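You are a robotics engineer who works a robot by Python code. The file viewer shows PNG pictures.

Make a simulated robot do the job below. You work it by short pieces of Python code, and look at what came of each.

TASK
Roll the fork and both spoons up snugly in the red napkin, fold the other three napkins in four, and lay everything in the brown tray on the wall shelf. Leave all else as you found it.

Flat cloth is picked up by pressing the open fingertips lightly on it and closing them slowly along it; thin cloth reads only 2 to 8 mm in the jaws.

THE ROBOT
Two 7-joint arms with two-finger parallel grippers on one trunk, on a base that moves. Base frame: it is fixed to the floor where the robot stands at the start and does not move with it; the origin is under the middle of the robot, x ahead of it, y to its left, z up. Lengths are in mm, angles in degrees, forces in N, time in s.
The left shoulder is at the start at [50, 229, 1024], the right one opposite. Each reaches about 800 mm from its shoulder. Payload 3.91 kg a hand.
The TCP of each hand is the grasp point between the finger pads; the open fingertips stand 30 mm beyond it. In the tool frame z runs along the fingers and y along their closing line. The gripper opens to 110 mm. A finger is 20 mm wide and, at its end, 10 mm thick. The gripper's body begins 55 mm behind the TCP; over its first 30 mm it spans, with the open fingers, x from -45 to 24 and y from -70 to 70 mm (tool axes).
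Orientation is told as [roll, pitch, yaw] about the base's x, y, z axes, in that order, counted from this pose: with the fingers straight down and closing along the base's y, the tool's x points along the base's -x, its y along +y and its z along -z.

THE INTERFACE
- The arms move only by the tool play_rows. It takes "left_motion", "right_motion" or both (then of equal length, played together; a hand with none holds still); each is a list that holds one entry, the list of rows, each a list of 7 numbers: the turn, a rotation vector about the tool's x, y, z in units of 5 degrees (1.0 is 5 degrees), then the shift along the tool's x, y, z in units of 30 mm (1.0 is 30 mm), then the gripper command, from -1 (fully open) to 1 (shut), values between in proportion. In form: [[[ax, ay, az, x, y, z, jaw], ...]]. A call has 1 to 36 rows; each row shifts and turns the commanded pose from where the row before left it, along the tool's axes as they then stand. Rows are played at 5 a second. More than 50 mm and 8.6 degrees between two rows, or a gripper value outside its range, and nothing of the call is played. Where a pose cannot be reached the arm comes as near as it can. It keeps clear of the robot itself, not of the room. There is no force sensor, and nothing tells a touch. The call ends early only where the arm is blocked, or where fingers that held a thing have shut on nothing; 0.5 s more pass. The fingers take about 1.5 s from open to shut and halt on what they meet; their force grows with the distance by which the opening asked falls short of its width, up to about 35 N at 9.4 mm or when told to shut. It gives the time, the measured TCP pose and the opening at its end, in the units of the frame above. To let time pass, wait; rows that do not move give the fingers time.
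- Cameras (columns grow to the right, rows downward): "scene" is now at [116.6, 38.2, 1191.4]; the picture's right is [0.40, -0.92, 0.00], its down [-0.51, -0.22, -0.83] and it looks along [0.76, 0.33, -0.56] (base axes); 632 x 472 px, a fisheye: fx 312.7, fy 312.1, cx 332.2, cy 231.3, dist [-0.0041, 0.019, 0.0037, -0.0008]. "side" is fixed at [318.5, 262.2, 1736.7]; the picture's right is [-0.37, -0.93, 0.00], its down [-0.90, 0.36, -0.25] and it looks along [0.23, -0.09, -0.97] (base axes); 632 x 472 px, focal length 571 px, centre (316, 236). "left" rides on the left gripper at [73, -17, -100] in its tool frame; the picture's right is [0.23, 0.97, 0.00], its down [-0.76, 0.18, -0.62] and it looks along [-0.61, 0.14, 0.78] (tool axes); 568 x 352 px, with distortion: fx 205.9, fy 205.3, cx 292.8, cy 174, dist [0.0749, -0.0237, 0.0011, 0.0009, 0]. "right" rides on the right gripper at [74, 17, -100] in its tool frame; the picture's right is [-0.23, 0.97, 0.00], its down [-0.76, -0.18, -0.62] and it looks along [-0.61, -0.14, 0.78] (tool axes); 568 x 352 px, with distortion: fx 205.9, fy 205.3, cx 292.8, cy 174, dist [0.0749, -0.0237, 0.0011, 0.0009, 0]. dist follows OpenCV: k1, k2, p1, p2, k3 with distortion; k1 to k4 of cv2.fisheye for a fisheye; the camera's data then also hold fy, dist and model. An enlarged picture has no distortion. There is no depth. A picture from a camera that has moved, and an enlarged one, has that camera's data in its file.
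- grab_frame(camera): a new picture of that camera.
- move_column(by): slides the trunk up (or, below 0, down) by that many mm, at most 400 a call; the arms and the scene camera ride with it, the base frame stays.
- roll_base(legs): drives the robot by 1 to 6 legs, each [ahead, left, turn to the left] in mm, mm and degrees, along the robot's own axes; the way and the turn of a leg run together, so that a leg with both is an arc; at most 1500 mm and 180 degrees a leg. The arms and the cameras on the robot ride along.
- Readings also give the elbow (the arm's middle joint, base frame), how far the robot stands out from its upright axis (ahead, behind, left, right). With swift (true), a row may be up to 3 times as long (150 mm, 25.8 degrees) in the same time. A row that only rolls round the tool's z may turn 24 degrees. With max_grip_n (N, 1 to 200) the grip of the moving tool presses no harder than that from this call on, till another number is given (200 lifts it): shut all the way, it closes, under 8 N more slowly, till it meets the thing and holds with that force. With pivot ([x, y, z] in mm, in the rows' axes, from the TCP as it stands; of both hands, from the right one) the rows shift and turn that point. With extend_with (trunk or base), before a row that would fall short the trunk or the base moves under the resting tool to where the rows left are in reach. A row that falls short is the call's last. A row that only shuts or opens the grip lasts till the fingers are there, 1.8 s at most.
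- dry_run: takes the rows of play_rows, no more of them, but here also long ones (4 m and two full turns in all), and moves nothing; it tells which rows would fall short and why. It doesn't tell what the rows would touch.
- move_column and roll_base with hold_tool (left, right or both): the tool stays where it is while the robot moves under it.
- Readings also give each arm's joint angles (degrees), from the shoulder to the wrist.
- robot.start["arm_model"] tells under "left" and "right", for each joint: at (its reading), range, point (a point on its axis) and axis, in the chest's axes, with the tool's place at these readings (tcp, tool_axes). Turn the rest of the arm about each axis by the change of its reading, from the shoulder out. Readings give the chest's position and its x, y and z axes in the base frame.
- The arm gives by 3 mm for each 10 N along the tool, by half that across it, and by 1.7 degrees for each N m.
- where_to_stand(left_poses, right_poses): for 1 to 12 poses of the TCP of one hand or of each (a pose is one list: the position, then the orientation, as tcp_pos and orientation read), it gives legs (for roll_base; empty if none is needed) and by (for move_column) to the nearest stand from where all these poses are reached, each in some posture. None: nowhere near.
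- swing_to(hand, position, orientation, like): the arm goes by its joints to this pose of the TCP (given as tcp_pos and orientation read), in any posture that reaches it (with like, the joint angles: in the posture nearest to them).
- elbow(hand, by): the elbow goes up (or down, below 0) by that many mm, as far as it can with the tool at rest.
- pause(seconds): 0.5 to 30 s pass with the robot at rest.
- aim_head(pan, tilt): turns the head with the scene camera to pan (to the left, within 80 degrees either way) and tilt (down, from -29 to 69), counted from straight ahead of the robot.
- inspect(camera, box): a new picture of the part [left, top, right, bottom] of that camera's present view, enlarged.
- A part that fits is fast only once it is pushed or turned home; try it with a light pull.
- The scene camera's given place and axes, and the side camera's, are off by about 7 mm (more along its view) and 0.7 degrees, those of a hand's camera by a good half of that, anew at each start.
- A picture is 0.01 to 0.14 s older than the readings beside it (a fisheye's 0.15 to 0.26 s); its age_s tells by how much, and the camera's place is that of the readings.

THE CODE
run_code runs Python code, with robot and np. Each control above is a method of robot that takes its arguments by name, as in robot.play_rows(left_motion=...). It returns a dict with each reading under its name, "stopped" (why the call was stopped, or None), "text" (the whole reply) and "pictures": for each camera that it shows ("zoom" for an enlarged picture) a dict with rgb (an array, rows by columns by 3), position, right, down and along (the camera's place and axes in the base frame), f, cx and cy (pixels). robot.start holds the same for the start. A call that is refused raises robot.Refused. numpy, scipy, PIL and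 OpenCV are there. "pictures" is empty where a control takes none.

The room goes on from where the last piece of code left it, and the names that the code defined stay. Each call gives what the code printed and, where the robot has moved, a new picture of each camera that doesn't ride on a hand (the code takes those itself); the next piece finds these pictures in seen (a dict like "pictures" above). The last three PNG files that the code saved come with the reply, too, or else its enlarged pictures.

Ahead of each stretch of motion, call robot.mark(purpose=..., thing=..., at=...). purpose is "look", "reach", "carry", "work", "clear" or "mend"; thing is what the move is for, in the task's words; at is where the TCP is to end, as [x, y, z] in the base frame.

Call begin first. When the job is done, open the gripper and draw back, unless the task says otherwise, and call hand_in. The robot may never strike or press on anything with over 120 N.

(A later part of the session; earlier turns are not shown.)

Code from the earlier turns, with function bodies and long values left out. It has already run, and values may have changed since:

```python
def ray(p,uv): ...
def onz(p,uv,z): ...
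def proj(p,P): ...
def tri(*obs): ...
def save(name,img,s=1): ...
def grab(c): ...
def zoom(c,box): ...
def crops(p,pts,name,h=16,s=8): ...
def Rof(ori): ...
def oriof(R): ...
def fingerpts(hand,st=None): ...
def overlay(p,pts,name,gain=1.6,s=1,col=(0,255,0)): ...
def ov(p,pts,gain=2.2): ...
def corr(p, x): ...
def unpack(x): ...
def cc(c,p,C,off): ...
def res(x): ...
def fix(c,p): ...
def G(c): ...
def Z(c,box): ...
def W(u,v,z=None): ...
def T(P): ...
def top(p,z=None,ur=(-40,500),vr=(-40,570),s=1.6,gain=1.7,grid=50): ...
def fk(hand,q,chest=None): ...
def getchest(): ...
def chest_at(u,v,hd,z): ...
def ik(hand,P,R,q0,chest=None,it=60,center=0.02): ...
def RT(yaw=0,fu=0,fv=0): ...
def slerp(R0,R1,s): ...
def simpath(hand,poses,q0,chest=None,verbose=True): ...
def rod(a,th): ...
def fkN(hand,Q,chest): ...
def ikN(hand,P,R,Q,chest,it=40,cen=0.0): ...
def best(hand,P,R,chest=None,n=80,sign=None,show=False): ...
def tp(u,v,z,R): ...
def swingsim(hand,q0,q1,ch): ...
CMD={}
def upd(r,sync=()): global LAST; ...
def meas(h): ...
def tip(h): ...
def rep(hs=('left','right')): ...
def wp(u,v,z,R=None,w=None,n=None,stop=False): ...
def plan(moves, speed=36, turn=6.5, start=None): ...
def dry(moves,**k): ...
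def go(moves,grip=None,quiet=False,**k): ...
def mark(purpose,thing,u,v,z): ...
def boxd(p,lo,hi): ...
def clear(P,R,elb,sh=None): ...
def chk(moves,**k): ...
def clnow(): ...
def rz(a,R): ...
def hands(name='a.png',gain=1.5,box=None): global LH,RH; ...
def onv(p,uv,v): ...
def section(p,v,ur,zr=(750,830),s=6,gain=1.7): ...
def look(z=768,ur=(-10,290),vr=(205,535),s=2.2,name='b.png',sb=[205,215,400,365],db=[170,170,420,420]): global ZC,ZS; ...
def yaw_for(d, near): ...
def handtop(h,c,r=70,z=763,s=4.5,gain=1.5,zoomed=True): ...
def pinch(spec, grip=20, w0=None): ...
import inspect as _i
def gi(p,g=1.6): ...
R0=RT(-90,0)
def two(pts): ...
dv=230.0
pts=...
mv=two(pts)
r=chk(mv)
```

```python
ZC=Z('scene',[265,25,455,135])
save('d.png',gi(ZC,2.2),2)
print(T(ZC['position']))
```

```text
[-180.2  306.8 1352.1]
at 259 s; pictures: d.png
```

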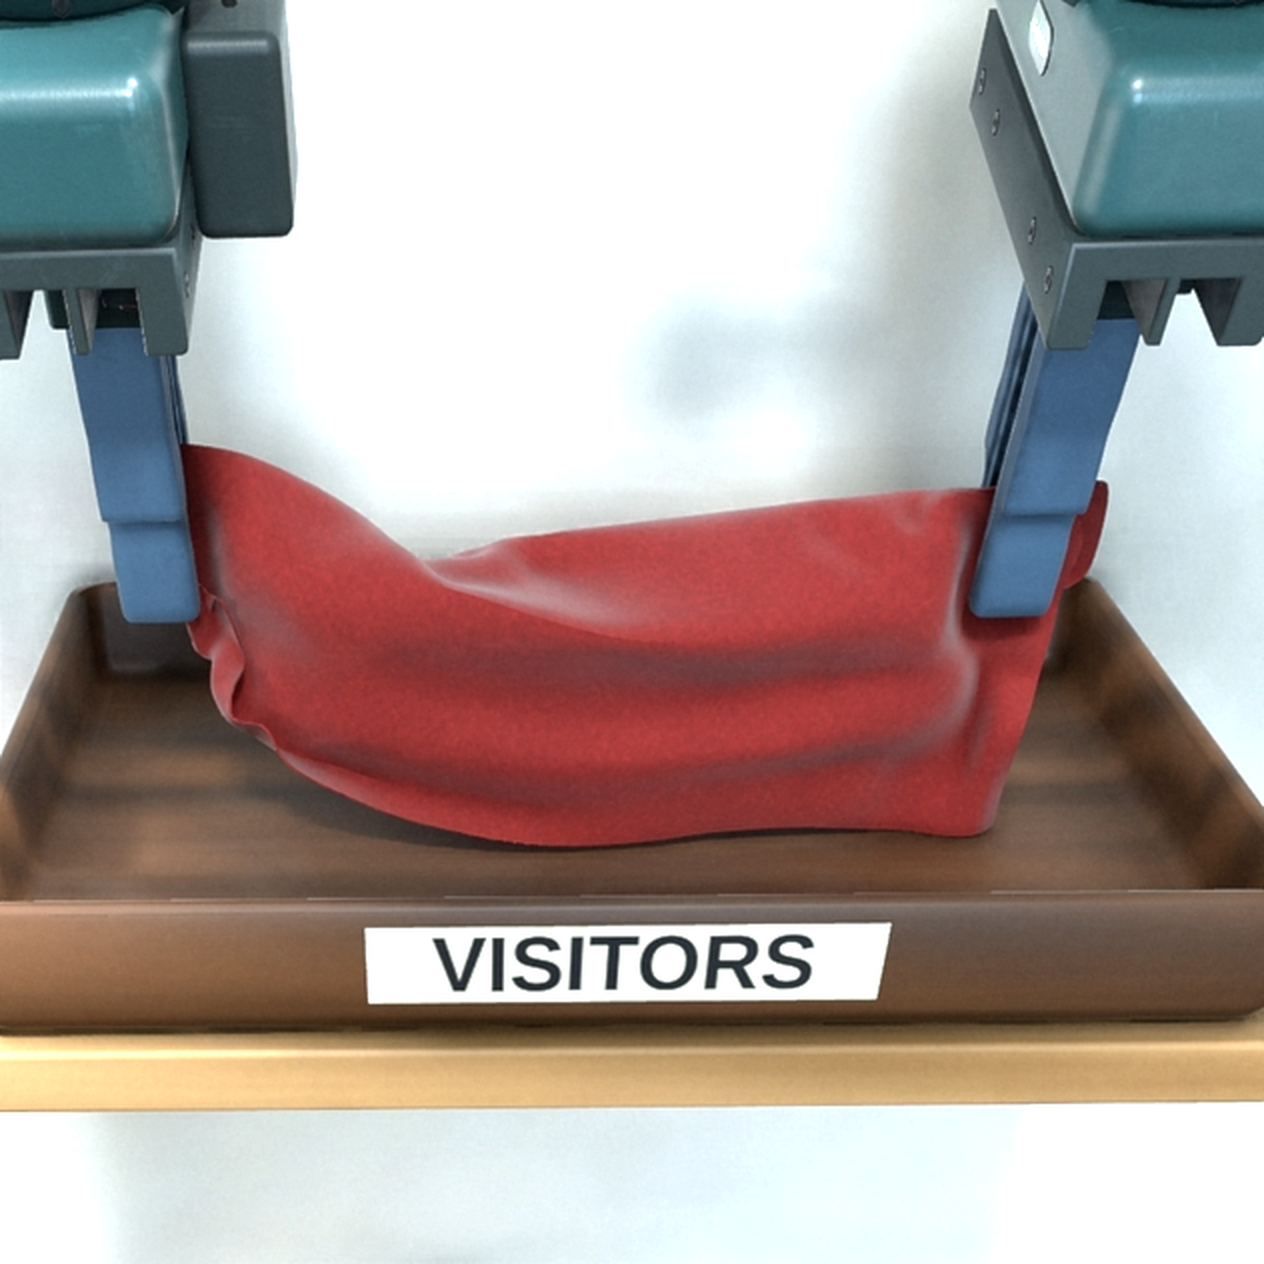

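```python
mark('carry','rolled red napkin',265,386,1130)
def two2(pts):
    return {'left':[wp(u+2,vc+d/2,z,RT(-90,fu),None,n,st) for (u,vc,d,z,fu,n,st) in pts],
            'right':[wp(u,vc-d/2,z+1,RT(-90,fu),None,n,st) for (u,vc,d,z,fu,n,st) in pts]}
pts=[(318,268.5,230,1177,11,2,False),(294,268.5,230,1164,8,3,False),(272,268.5,231,1149,5,3,False),(263,268.5,235,1132,3,3,True)]
mv=two2(pts)
r=chk(mv)
if 'every row is in reach' in r['text']:
    go(mv,grip=32)
    hands('h.png')
    ZS=Z('side',[120,30,400,200]); ZC=Z('scene',[255,35,475,150])
    save('b.png',top(ZS,1135,(190,400),(70,460),s=3,gain=1.8,grid=20))
    save('d.png',gi(ZC,2.2),2)
```

```text
left min shelf clearance 47 at row 10 of 11 end 47 margin 21 err 0.0 q [112.  16. -99.  66. 108. -94. -41.] elb [  44.  598. 1315.]
right min shelf clearance 48 at row 10 of 11 end 48 margin 24 err 0.0 q [ 117.   26. -108.   72.  -67.   90.  -47.] elb [  22.  -42. 1331.]
11 rows; every row is in reach
left tip [ 264.7  385.2 1133.8] meas-cmd [-0.3 -0.8  1.8] dR 0.2 w 3.8 q [111.  16. -98.  66. 107. -95. -41.] elb [  45.  598. 1313.]
right tip [ 262.1  150.7 1135.3] meas-cmd [-1.  -0.5  2.2] dR 0.5 w 4.6 q [ 118.   26. -108.   73.  -67.   90.  -47.] elb [  20.  -44. 1333.]
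t 262.0 stopped None chest [-289.   303.  1205.9]
at 262 s; pictures: scene, side, h.png, b.png, d.png
```

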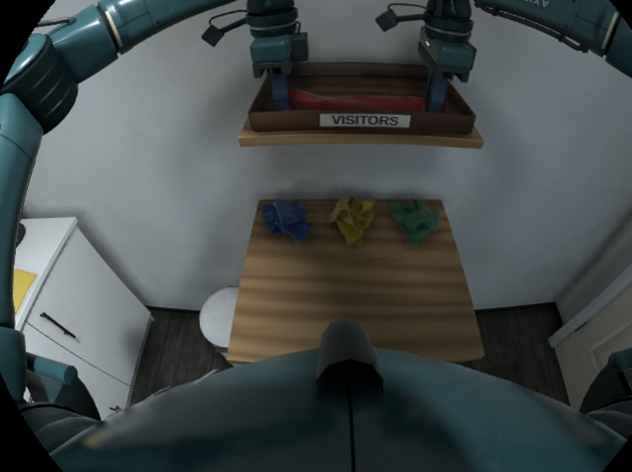

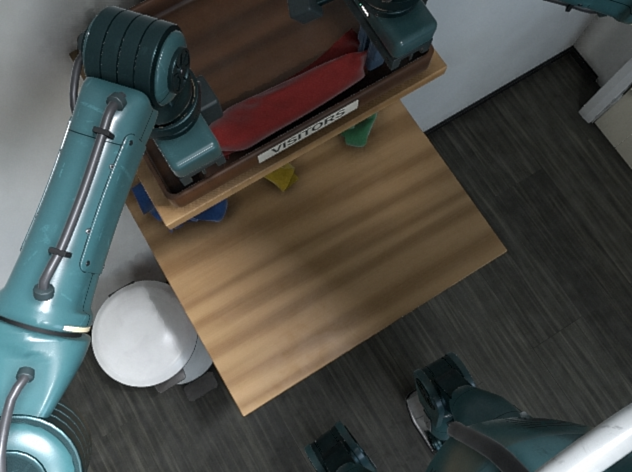

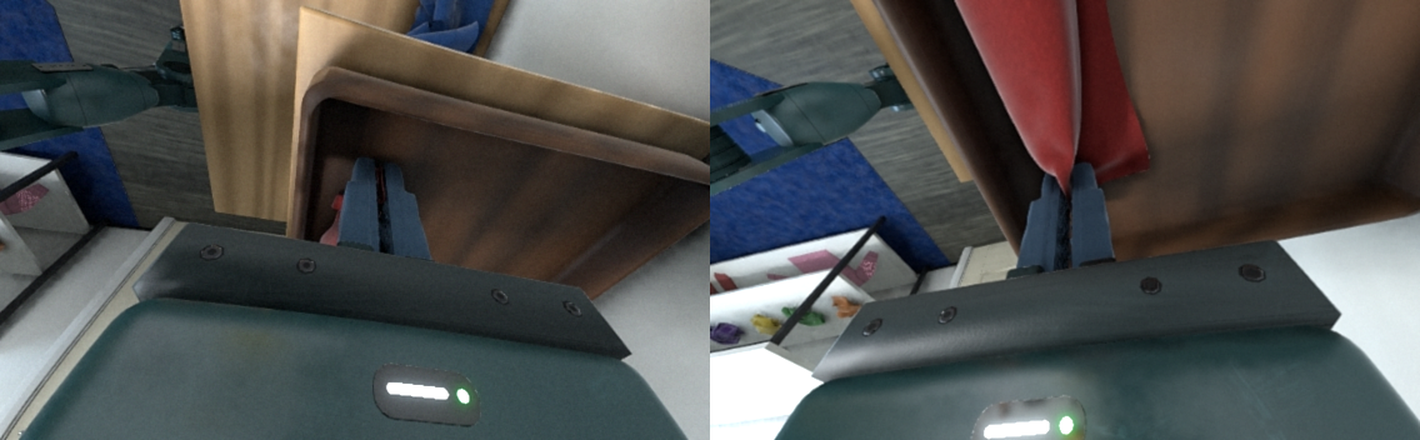

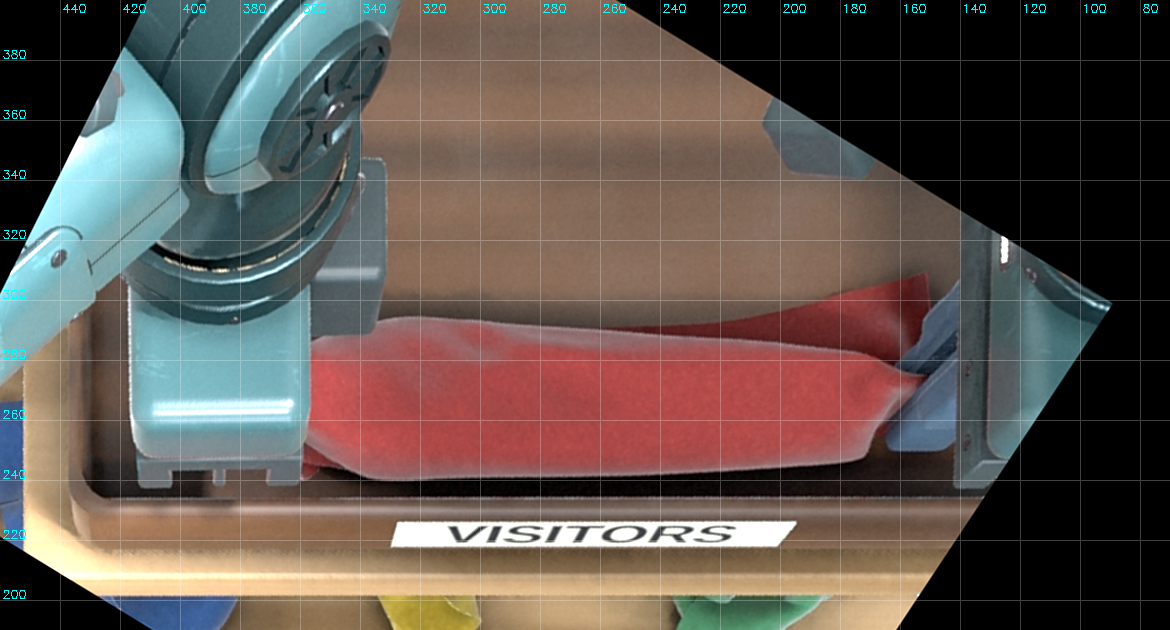

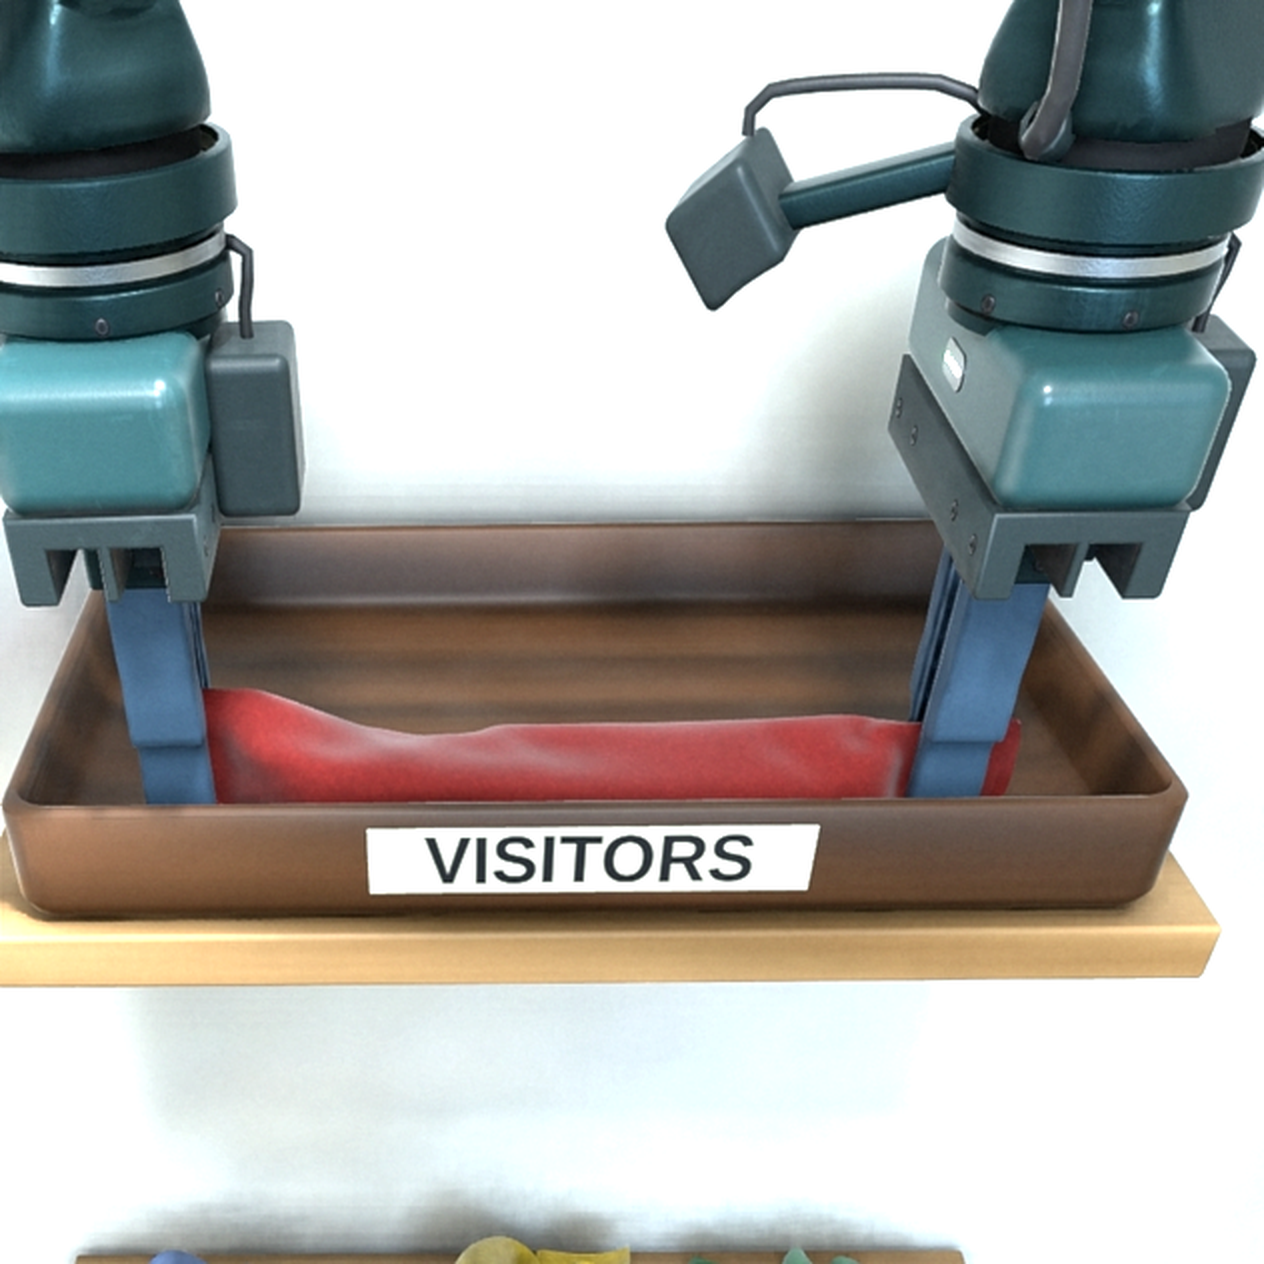

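```python
mark('work','rolled red napkin',268,151,1133)
L=[wp(266,386,1131,RT(-90,-14),None,4,True)]
Rr=[wp(270,151,1132,RT(-90,-27),None,4,True)]
mv={'left':L,'right':Rr}
r=chk(mv)
if 'every row is in reach' in r['text']:
    go(mv,grip=32)
    hands('h.png')
    ZS=Z('side',[120,30,420,220])
    save('b.png',top(ZS,1135,(190,400),(70,460),s=3,gain=1.8,grid=20))
```

```text
left min shelf clearance 35 at row 4 of 5 end 35 margin 5 err 0.0 q [ 107.    2. -101.   35.  116. -110.  -56.] elb [  58.  526. 1294.]
right min shelf clearance 16 at row 4 of 5 end 16 margin 1 err 104.5 q [  98.   -9. -146.    3.  -27.  114.  -83.] elb [  65.  136. 1233.]
5 rows; every row is in reach
left tip [ 265.5  384.8 1133. ] meas-cmd [-0.4 -1.3  2. ] dR 0.3 w 3.8 q [ 106.    2.  -98.   34.  113. -112.  -56.] elb [  60.  523. 1290.]
right tip [ 267.3  150.2 1134.9] meas-cmd [-5.1 -0.8  4. ] dR 5.0 w 4.6 q [ 111.   -1. -144.   20.  -27.  116.  -76.] elb [  57.   94. 1300.]
t 263.4 stopped None chest [-289.   302.9 1204.9]
at 263 s; pictures: scene, side, h.png, b.png
```

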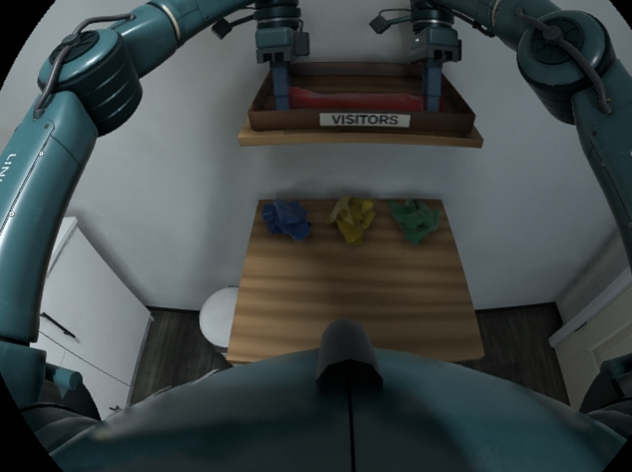

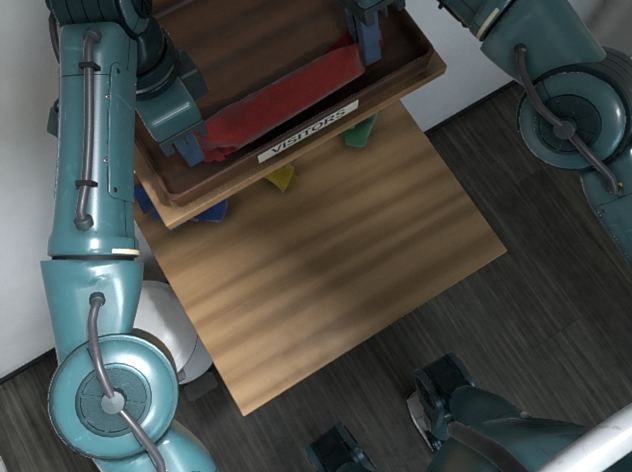

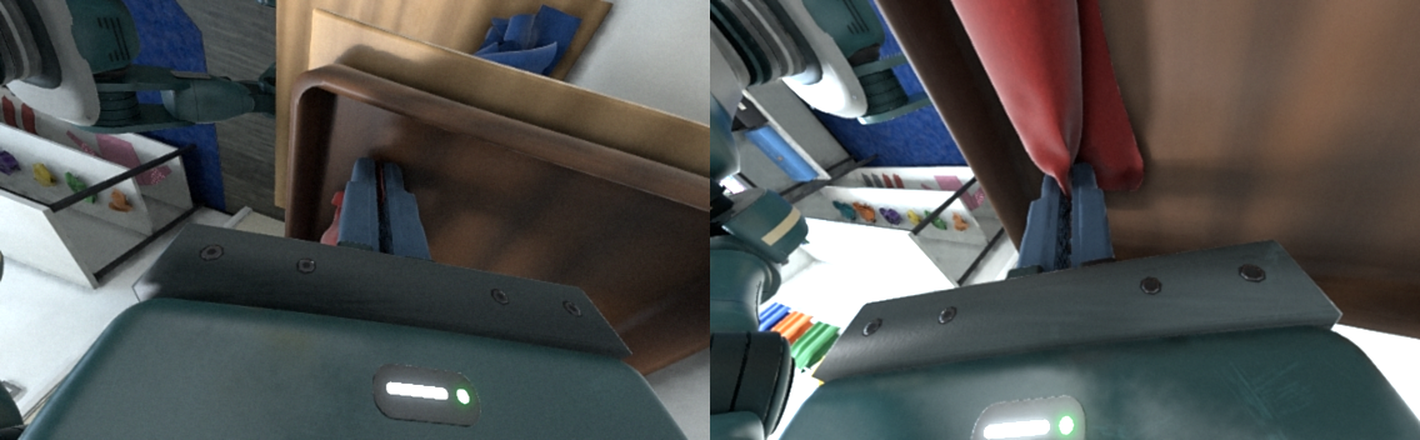

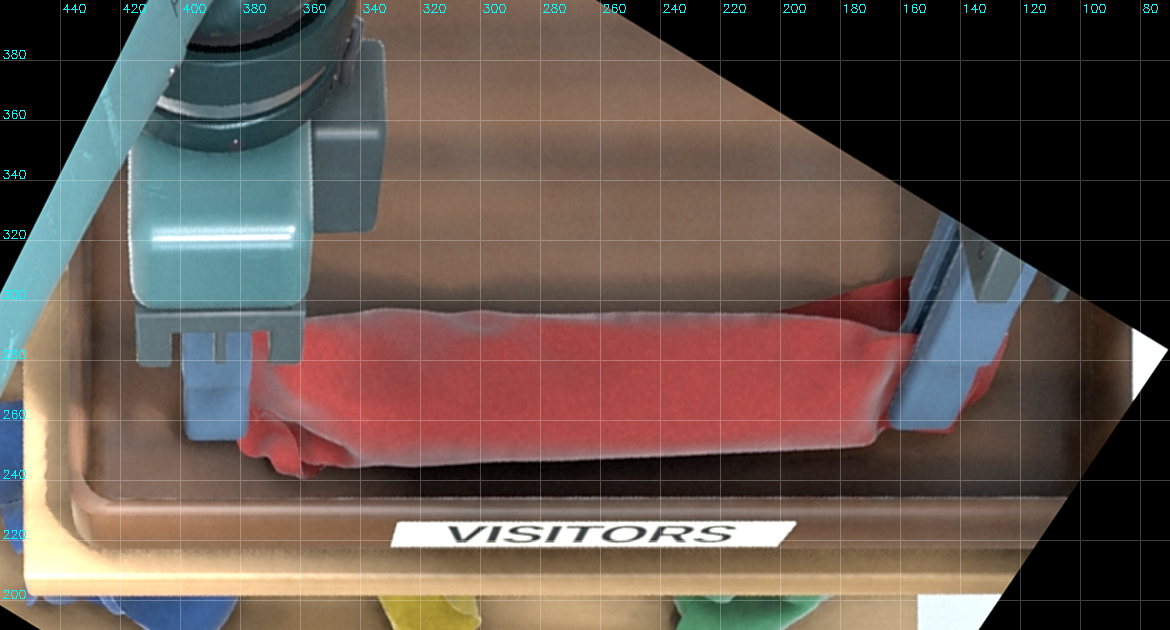

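```python
mark('clear','rolled red napkin',240,400,1215)
L=[wp(266.5,387,1132,RT(-90,-13),30,3),wp(271,399,1160,RT(-90,-6),34,2),wp(262,404,1195,RT(-90,6),34,2),wp(225,408,1210,RT(-90,14),34,2,True)]
Rr=[wp(268,149.5,1134,RT(-90,-20),30,3),wp(276,140,1163,RT(-90,-8),34,2),wp(266,136,1197,RT(-90,5),34,2),wp(225,134,1212,RT(-90,14),34,2,True)]
mv={'left':L,'right':Rr}
r=chk(mv)
```

```text
left min shelf clearance 35 at row 0 of 9 end 123 margin 4 err 0.0 q [122.  26. -96.  83. 106. -94. -33.] elb [   4.  649. 1357.]
right min shelf clearance 19 at row 0 of 9 end 125 margin 1 err 72.3 q [ 148.   24. -137.   87.  -47.   73.  -51.] elb [ -74.  -39. 1443.]
9 rows; every row is in reach
at 263 s; pictures: scene, side
```

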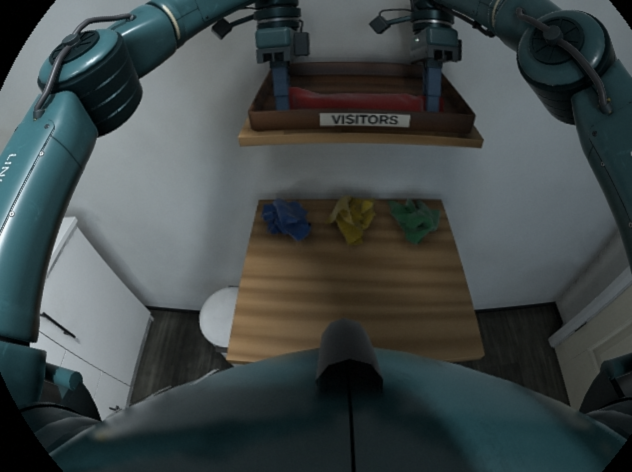

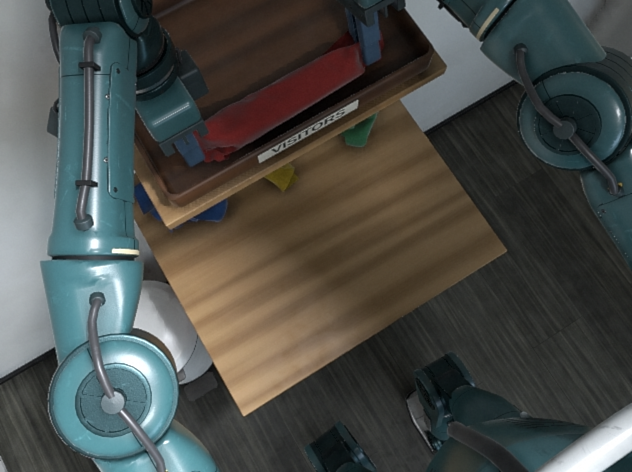

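```python
go(mv)
hands('h.png')
ZS=Z('side',[120,30,420,220]); ZC=Z('scene',[255,35,475,150])
save('b.png',top(ZS,1135,(190,400),(70,460),s=3,gain=1.8,grid=20))
save('d.png',gi(ZC,2.2),2)
```

```text
left tip [ 225.5  407.3 1211.6] meas-cmd [ 0.4 -0.8  1.6] dR 0.3 w 32.5 q [123.  25. -97.  83. 106. -93. -33.] elb [   4.  648. 1359.]
right tip [ 215.7  133.6 1209.2] meas-cmd [-11.8  -0.4  -3.6] dR 5.1 w 34.5 q [ 143.   33. -124.   95.  -63.   76.  -39.] elb [ -67.  -81. 1413.]
t 265.7 stopped None chest [-288.5  303.2 1205.1]
at 266 s; pictures: scene, side, h.png, b.png, d.png
```

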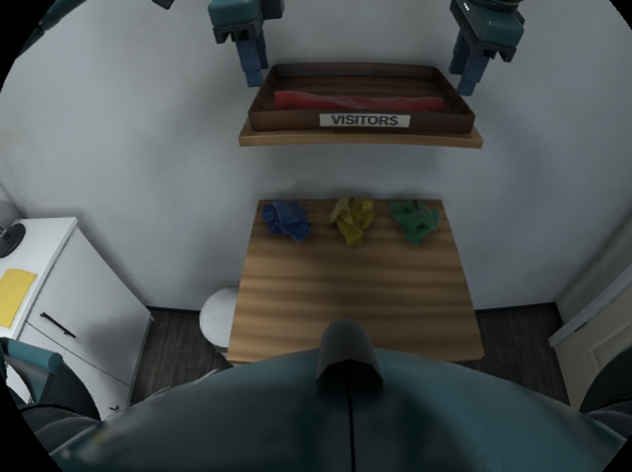

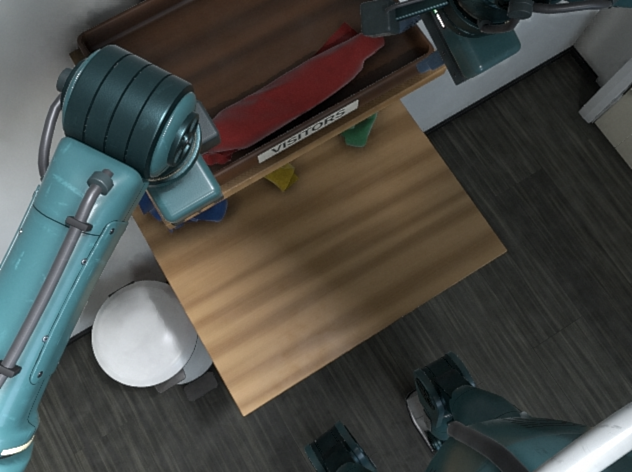

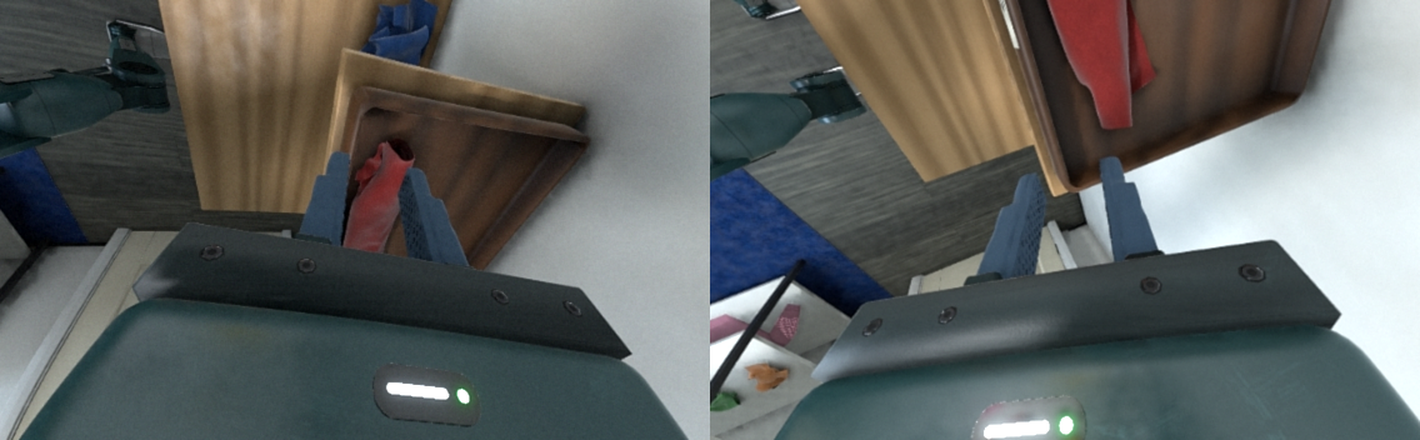

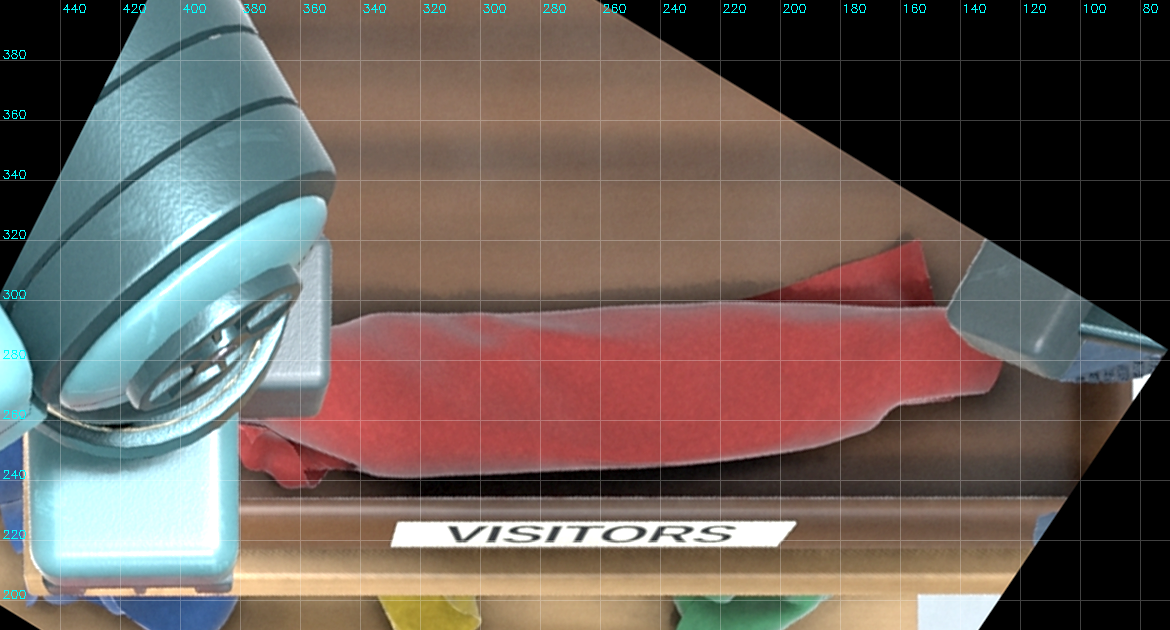

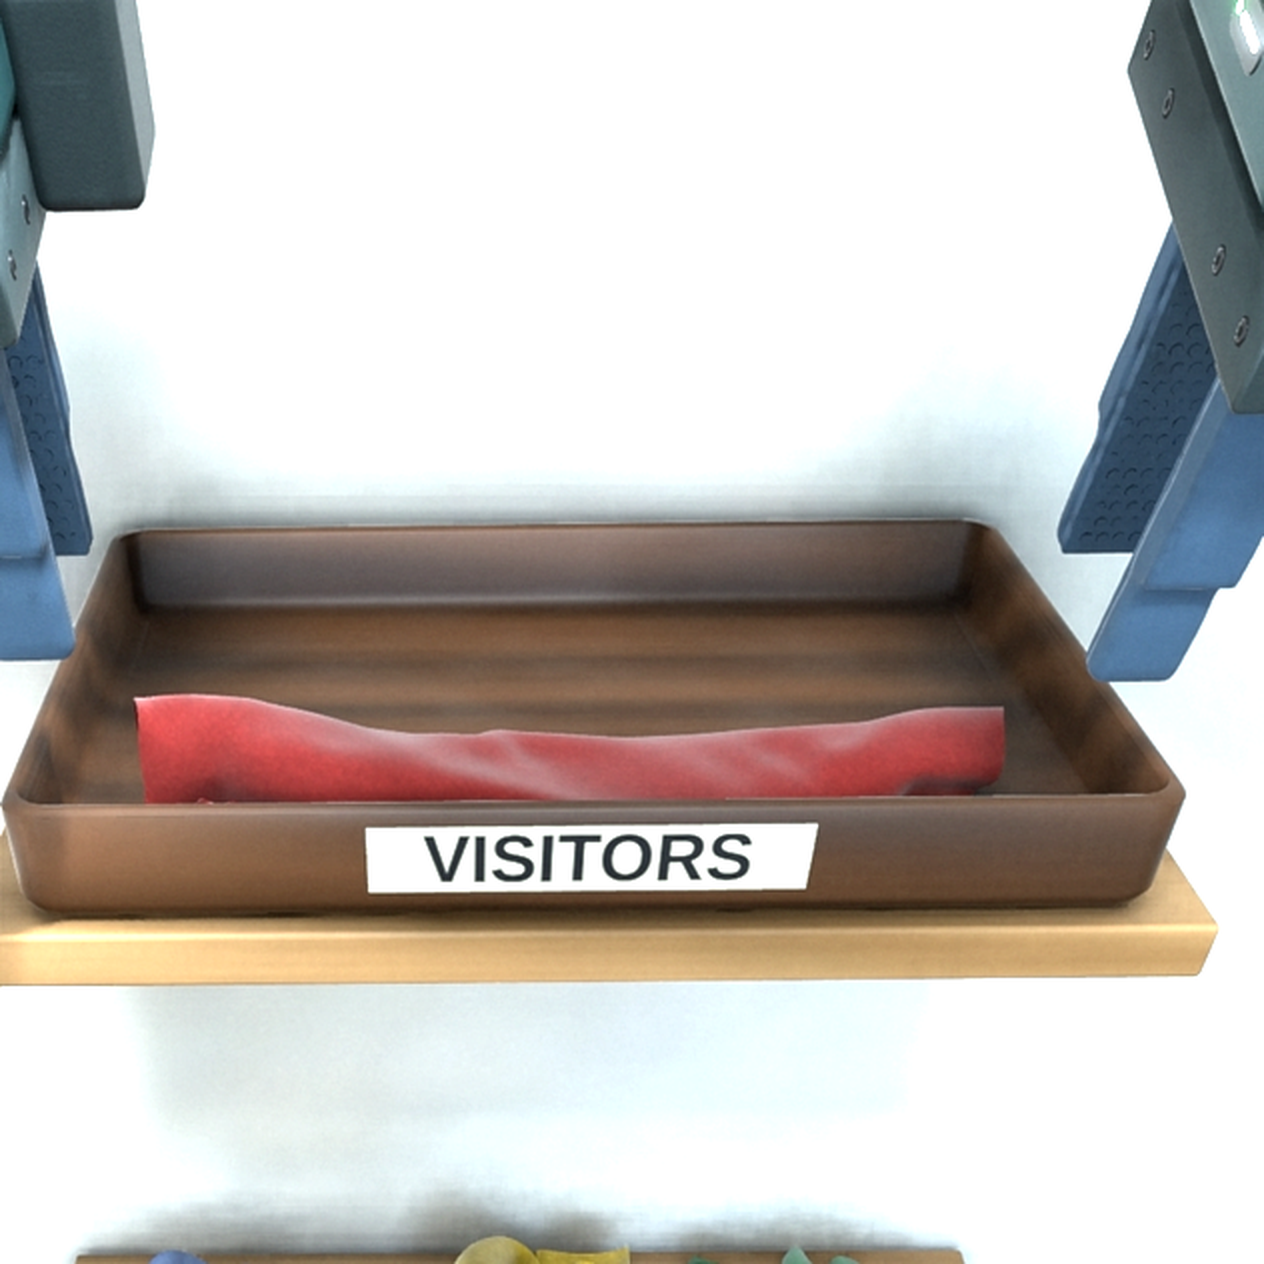

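```python
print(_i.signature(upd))
P,Rm=meas('right')[:2] if isinstance(meas('right'),(tuple,list)) else (None,None)
print(meas('right'))
ZB=Z('scene',[255,190,320,248]); ZY=Z('scene',[322,190,387,248]); ZG=Z('scene',[383,190,448,248])
save('a.png',gi(ZB,2.0),2);save('b.png',gi(ZY,1.6),2);save('c.png',gi(ZG,2.0),2)
```

```text
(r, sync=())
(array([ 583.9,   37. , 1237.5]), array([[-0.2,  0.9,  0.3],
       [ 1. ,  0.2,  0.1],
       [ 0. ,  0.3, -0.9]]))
at 266 s; pictures: a.png, b.png, c.png
```

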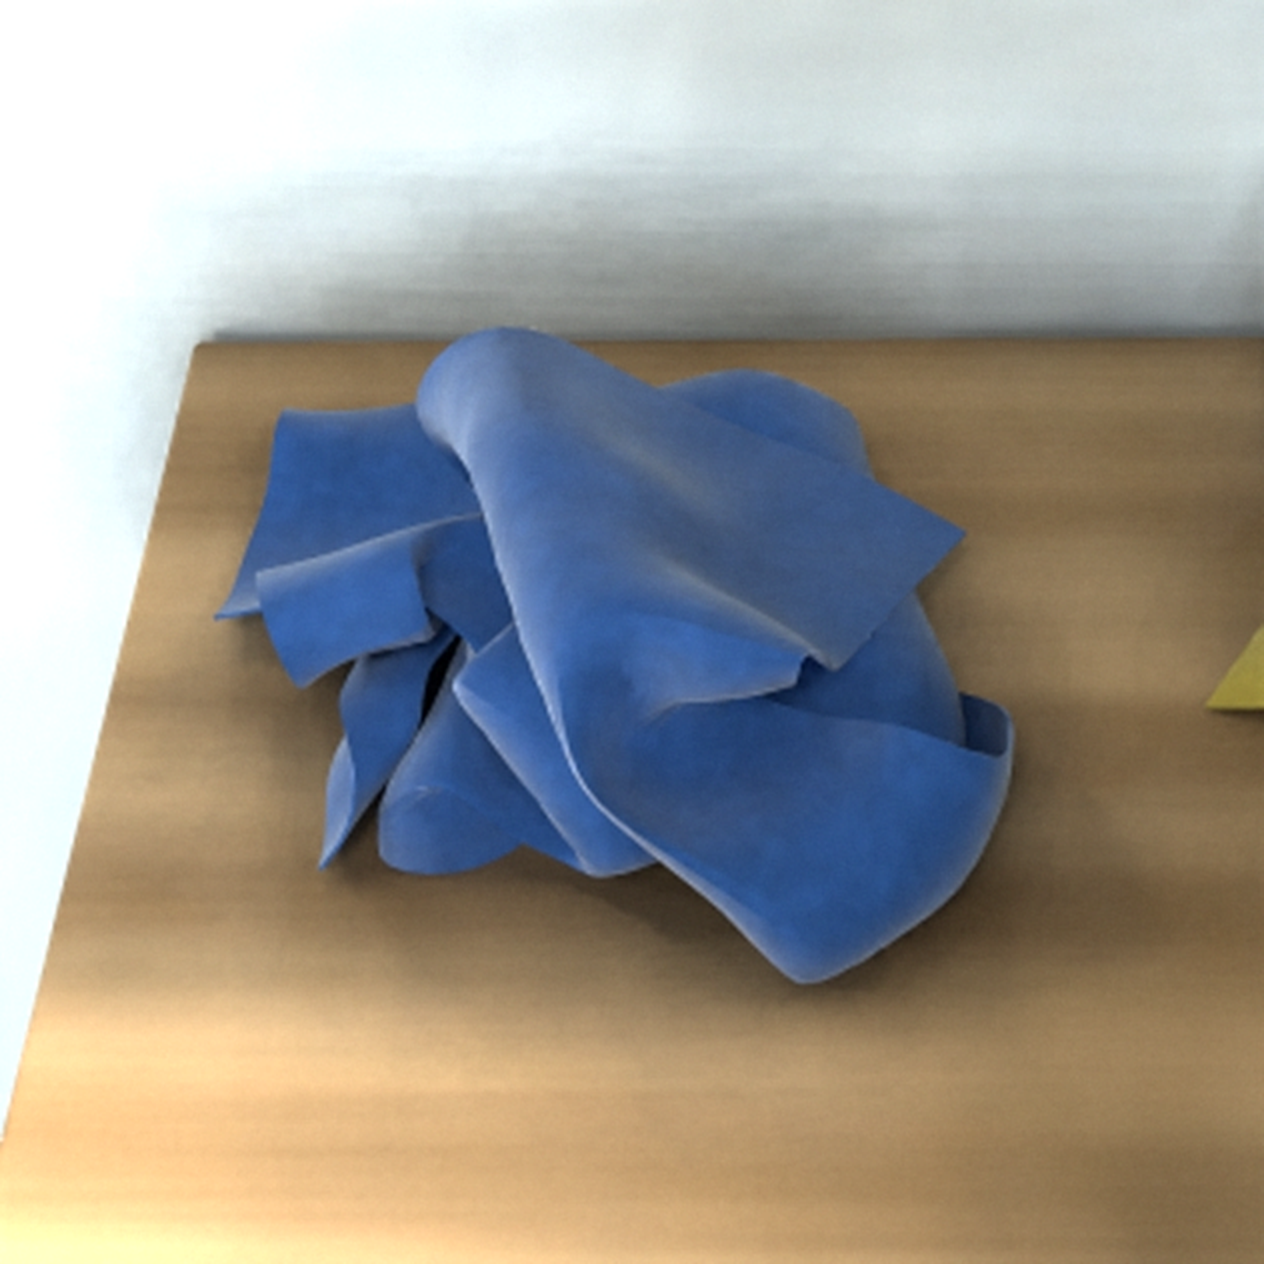

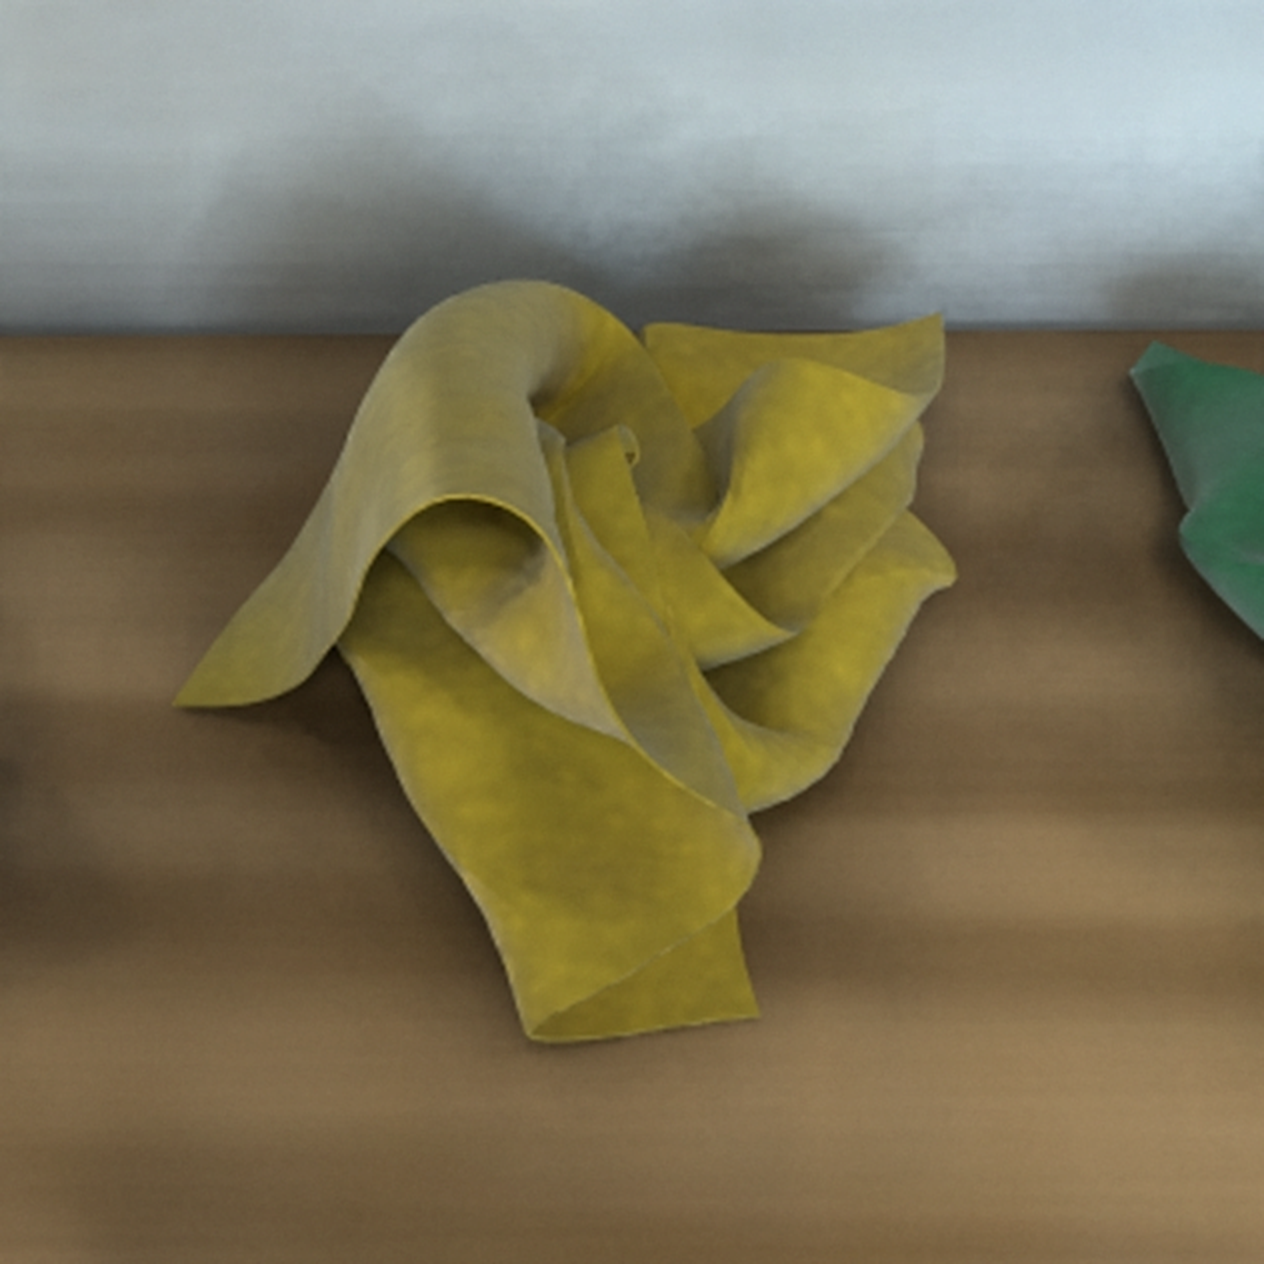

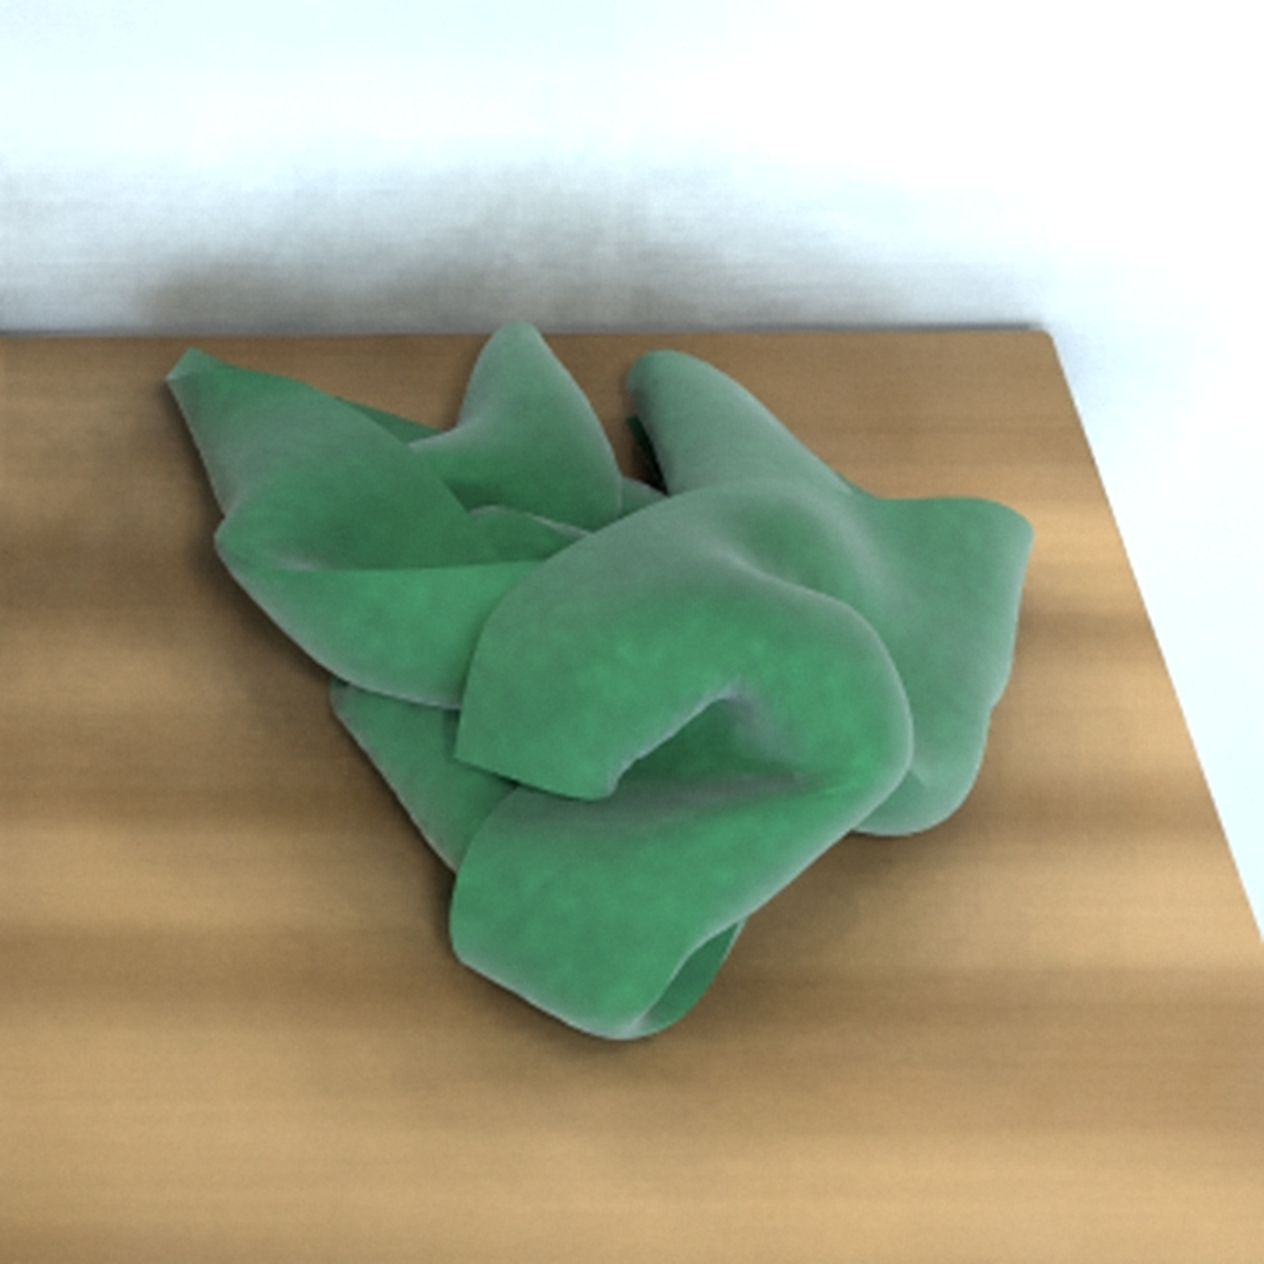

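```python
P,Rm=meas('right'); CMD['right'][0]=P.copy(); CMD['right'][1]=Rm.copy()
print(ZY['rgb'].shape)
for nm,px in dict(Y1=(173,706),e1=(270,700),e2=(335,645),f1=(250,600),f2=(330,490),Y2=(760,1015),fold=(530,1040),ov=(760,850),ov2=(735,908)).items():
    print(nm,onz(ZY,(px[0]/2,px[1]/2),762), onz(ZY,(px[0]/2,px[1]/2),782))
ZS=Z('side',[245,140,325,215])
save('a.png',np.hstack([top(ZS,763,(270,400),(200,360),s=4.5,gain=2,grid=10),top(ZY,763,(270,400),(200,360),s=4.5,gain=1.7,grid=10)]))
for yaw,fu,fv in [(0,0,0),(0,15,0),(0,25,0),(0,35,0),(20,24,9)]:
    R=RT(yaw,fu,fv); print(yaw,fu,best('left',tp(365,322,762,R),R,sign=-1))
```

```text
(632, 632, 3)
Y1 [[709.3 264.6 762. ]] [[691.2 260.4 782. ]]
e1 [[713.5 248.5 762. ]] [[695.2 244.9 782. ]]
e2 [[728.2 239.8 762. ]] [[709.4 236.4 782. ]]
f1 [[736.3 256.3 762. ]] [[717.3 252.4 782. ]]
f2 [[765.6 247.2 762. ]] [[745.6 243.6 782. ]]
Y2 [[658.6 158.1 762. ]] [[642.2 157.5 782. ]]
fold [[647.2 193.8 762. ]] [[631.1 192.  782. ]]
ov [[693.7 162.1 762. ]] [[676.1 161.3 782. ]]
ov2 [[680.4 164.7 762. ]] [[663.3 163.9 782. ]]
Traceback (most recent call last):
  File "code105", line 8, in <module>
    R=RT(yaw,fu,fv); print(yaw,fu,best('left',tp(365,322,762,R),R,sign=-1))
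                                  ~~~~^^^^^^^^^^^^^^^^^^^^^^^^^^^^^^^^^^^^
  File "code11", line 38, in best
    Q,err,mg,pts=ikN(hand,P,R,Q,chest,it=50,cen=.3)
                 ~~~^^^^^^^^^^^^^^^^^^^^^^^^^^^^^^^
  File "code11", line 19, in ikN
    e=np.hstack([P-p,200*Rot.from_matrix(R@r.transpose(0,2,1)).as_rotvec()])
                 ~^~
ValueError: setting an array element with a sequence. The requested array has an inhomogeneous shape after 2 dimensions. The detected shape was (2, 3) + inhomogeneous part.
at 266 s; pictures: a.png
```

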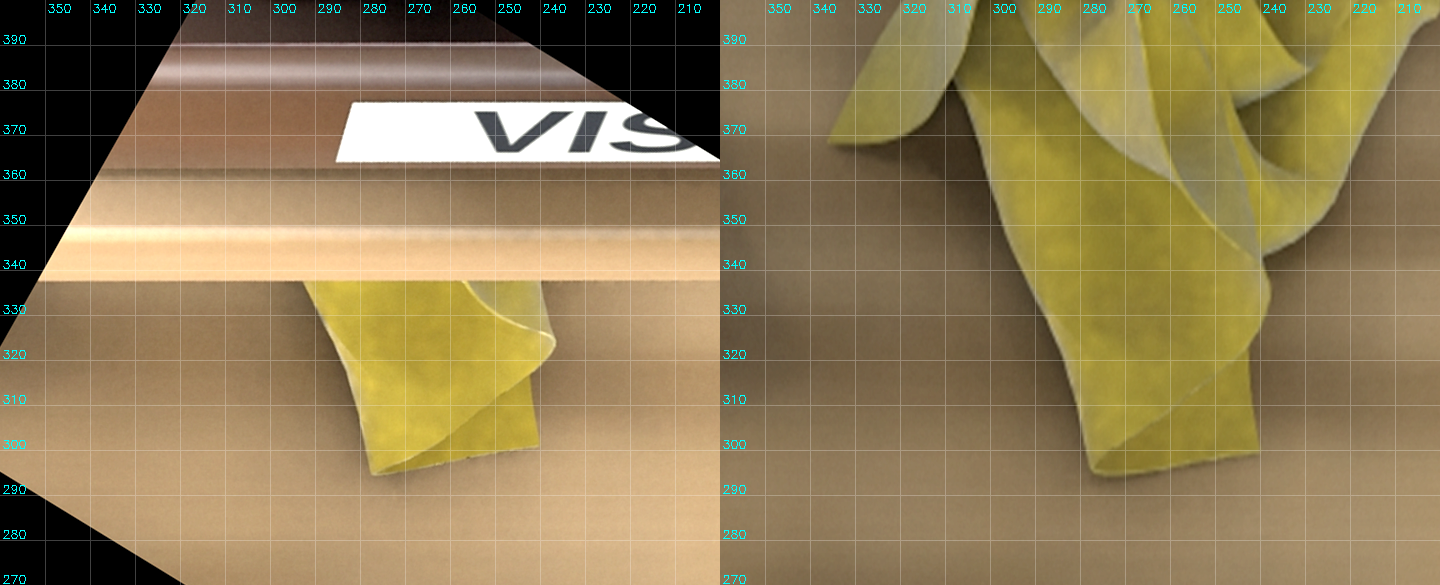

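```python
L=[wp(135,415,1185,RT(-100,16),30,3),wp(105,405,1020,RT(-135,25),24,5),wp(170,370,880,RT(-165,38),22,4),wp(290,335,815,RT(-176,36),22,4),wp(365,326,800,RT(-176,33),22,3,True)]
Rr=[wp(125,130,1185,RT(-88,16),30,3),wp(100,125,1040,RT(-80,12),24,5),wp(110,120,920,RT(-70,8),22,4),wp(125,125,860,RT(-60,5),22,4),wp(135,130,845,RT(-55,3),22,3,True)]
mv={'left':L,'right':Rr}
r=chk(mv)
```

```text
left min shelf clearance 24 at row 19 of 20 end 24 margin 11 err 0.0 q [  80.   -2. -125.   49.   67.  -42. -101.] elb [  64.  508. 1140.]
right min shelf clearance 46 at row 19 of 20 end 46 margin 13 err 0.0 q [ 100.   36. -130.  108.  -96.   54.  -53.] elb [  22.  -93. 1238.]
20 rows; every row is in reach
at 266 s; pictures: scene, side
```

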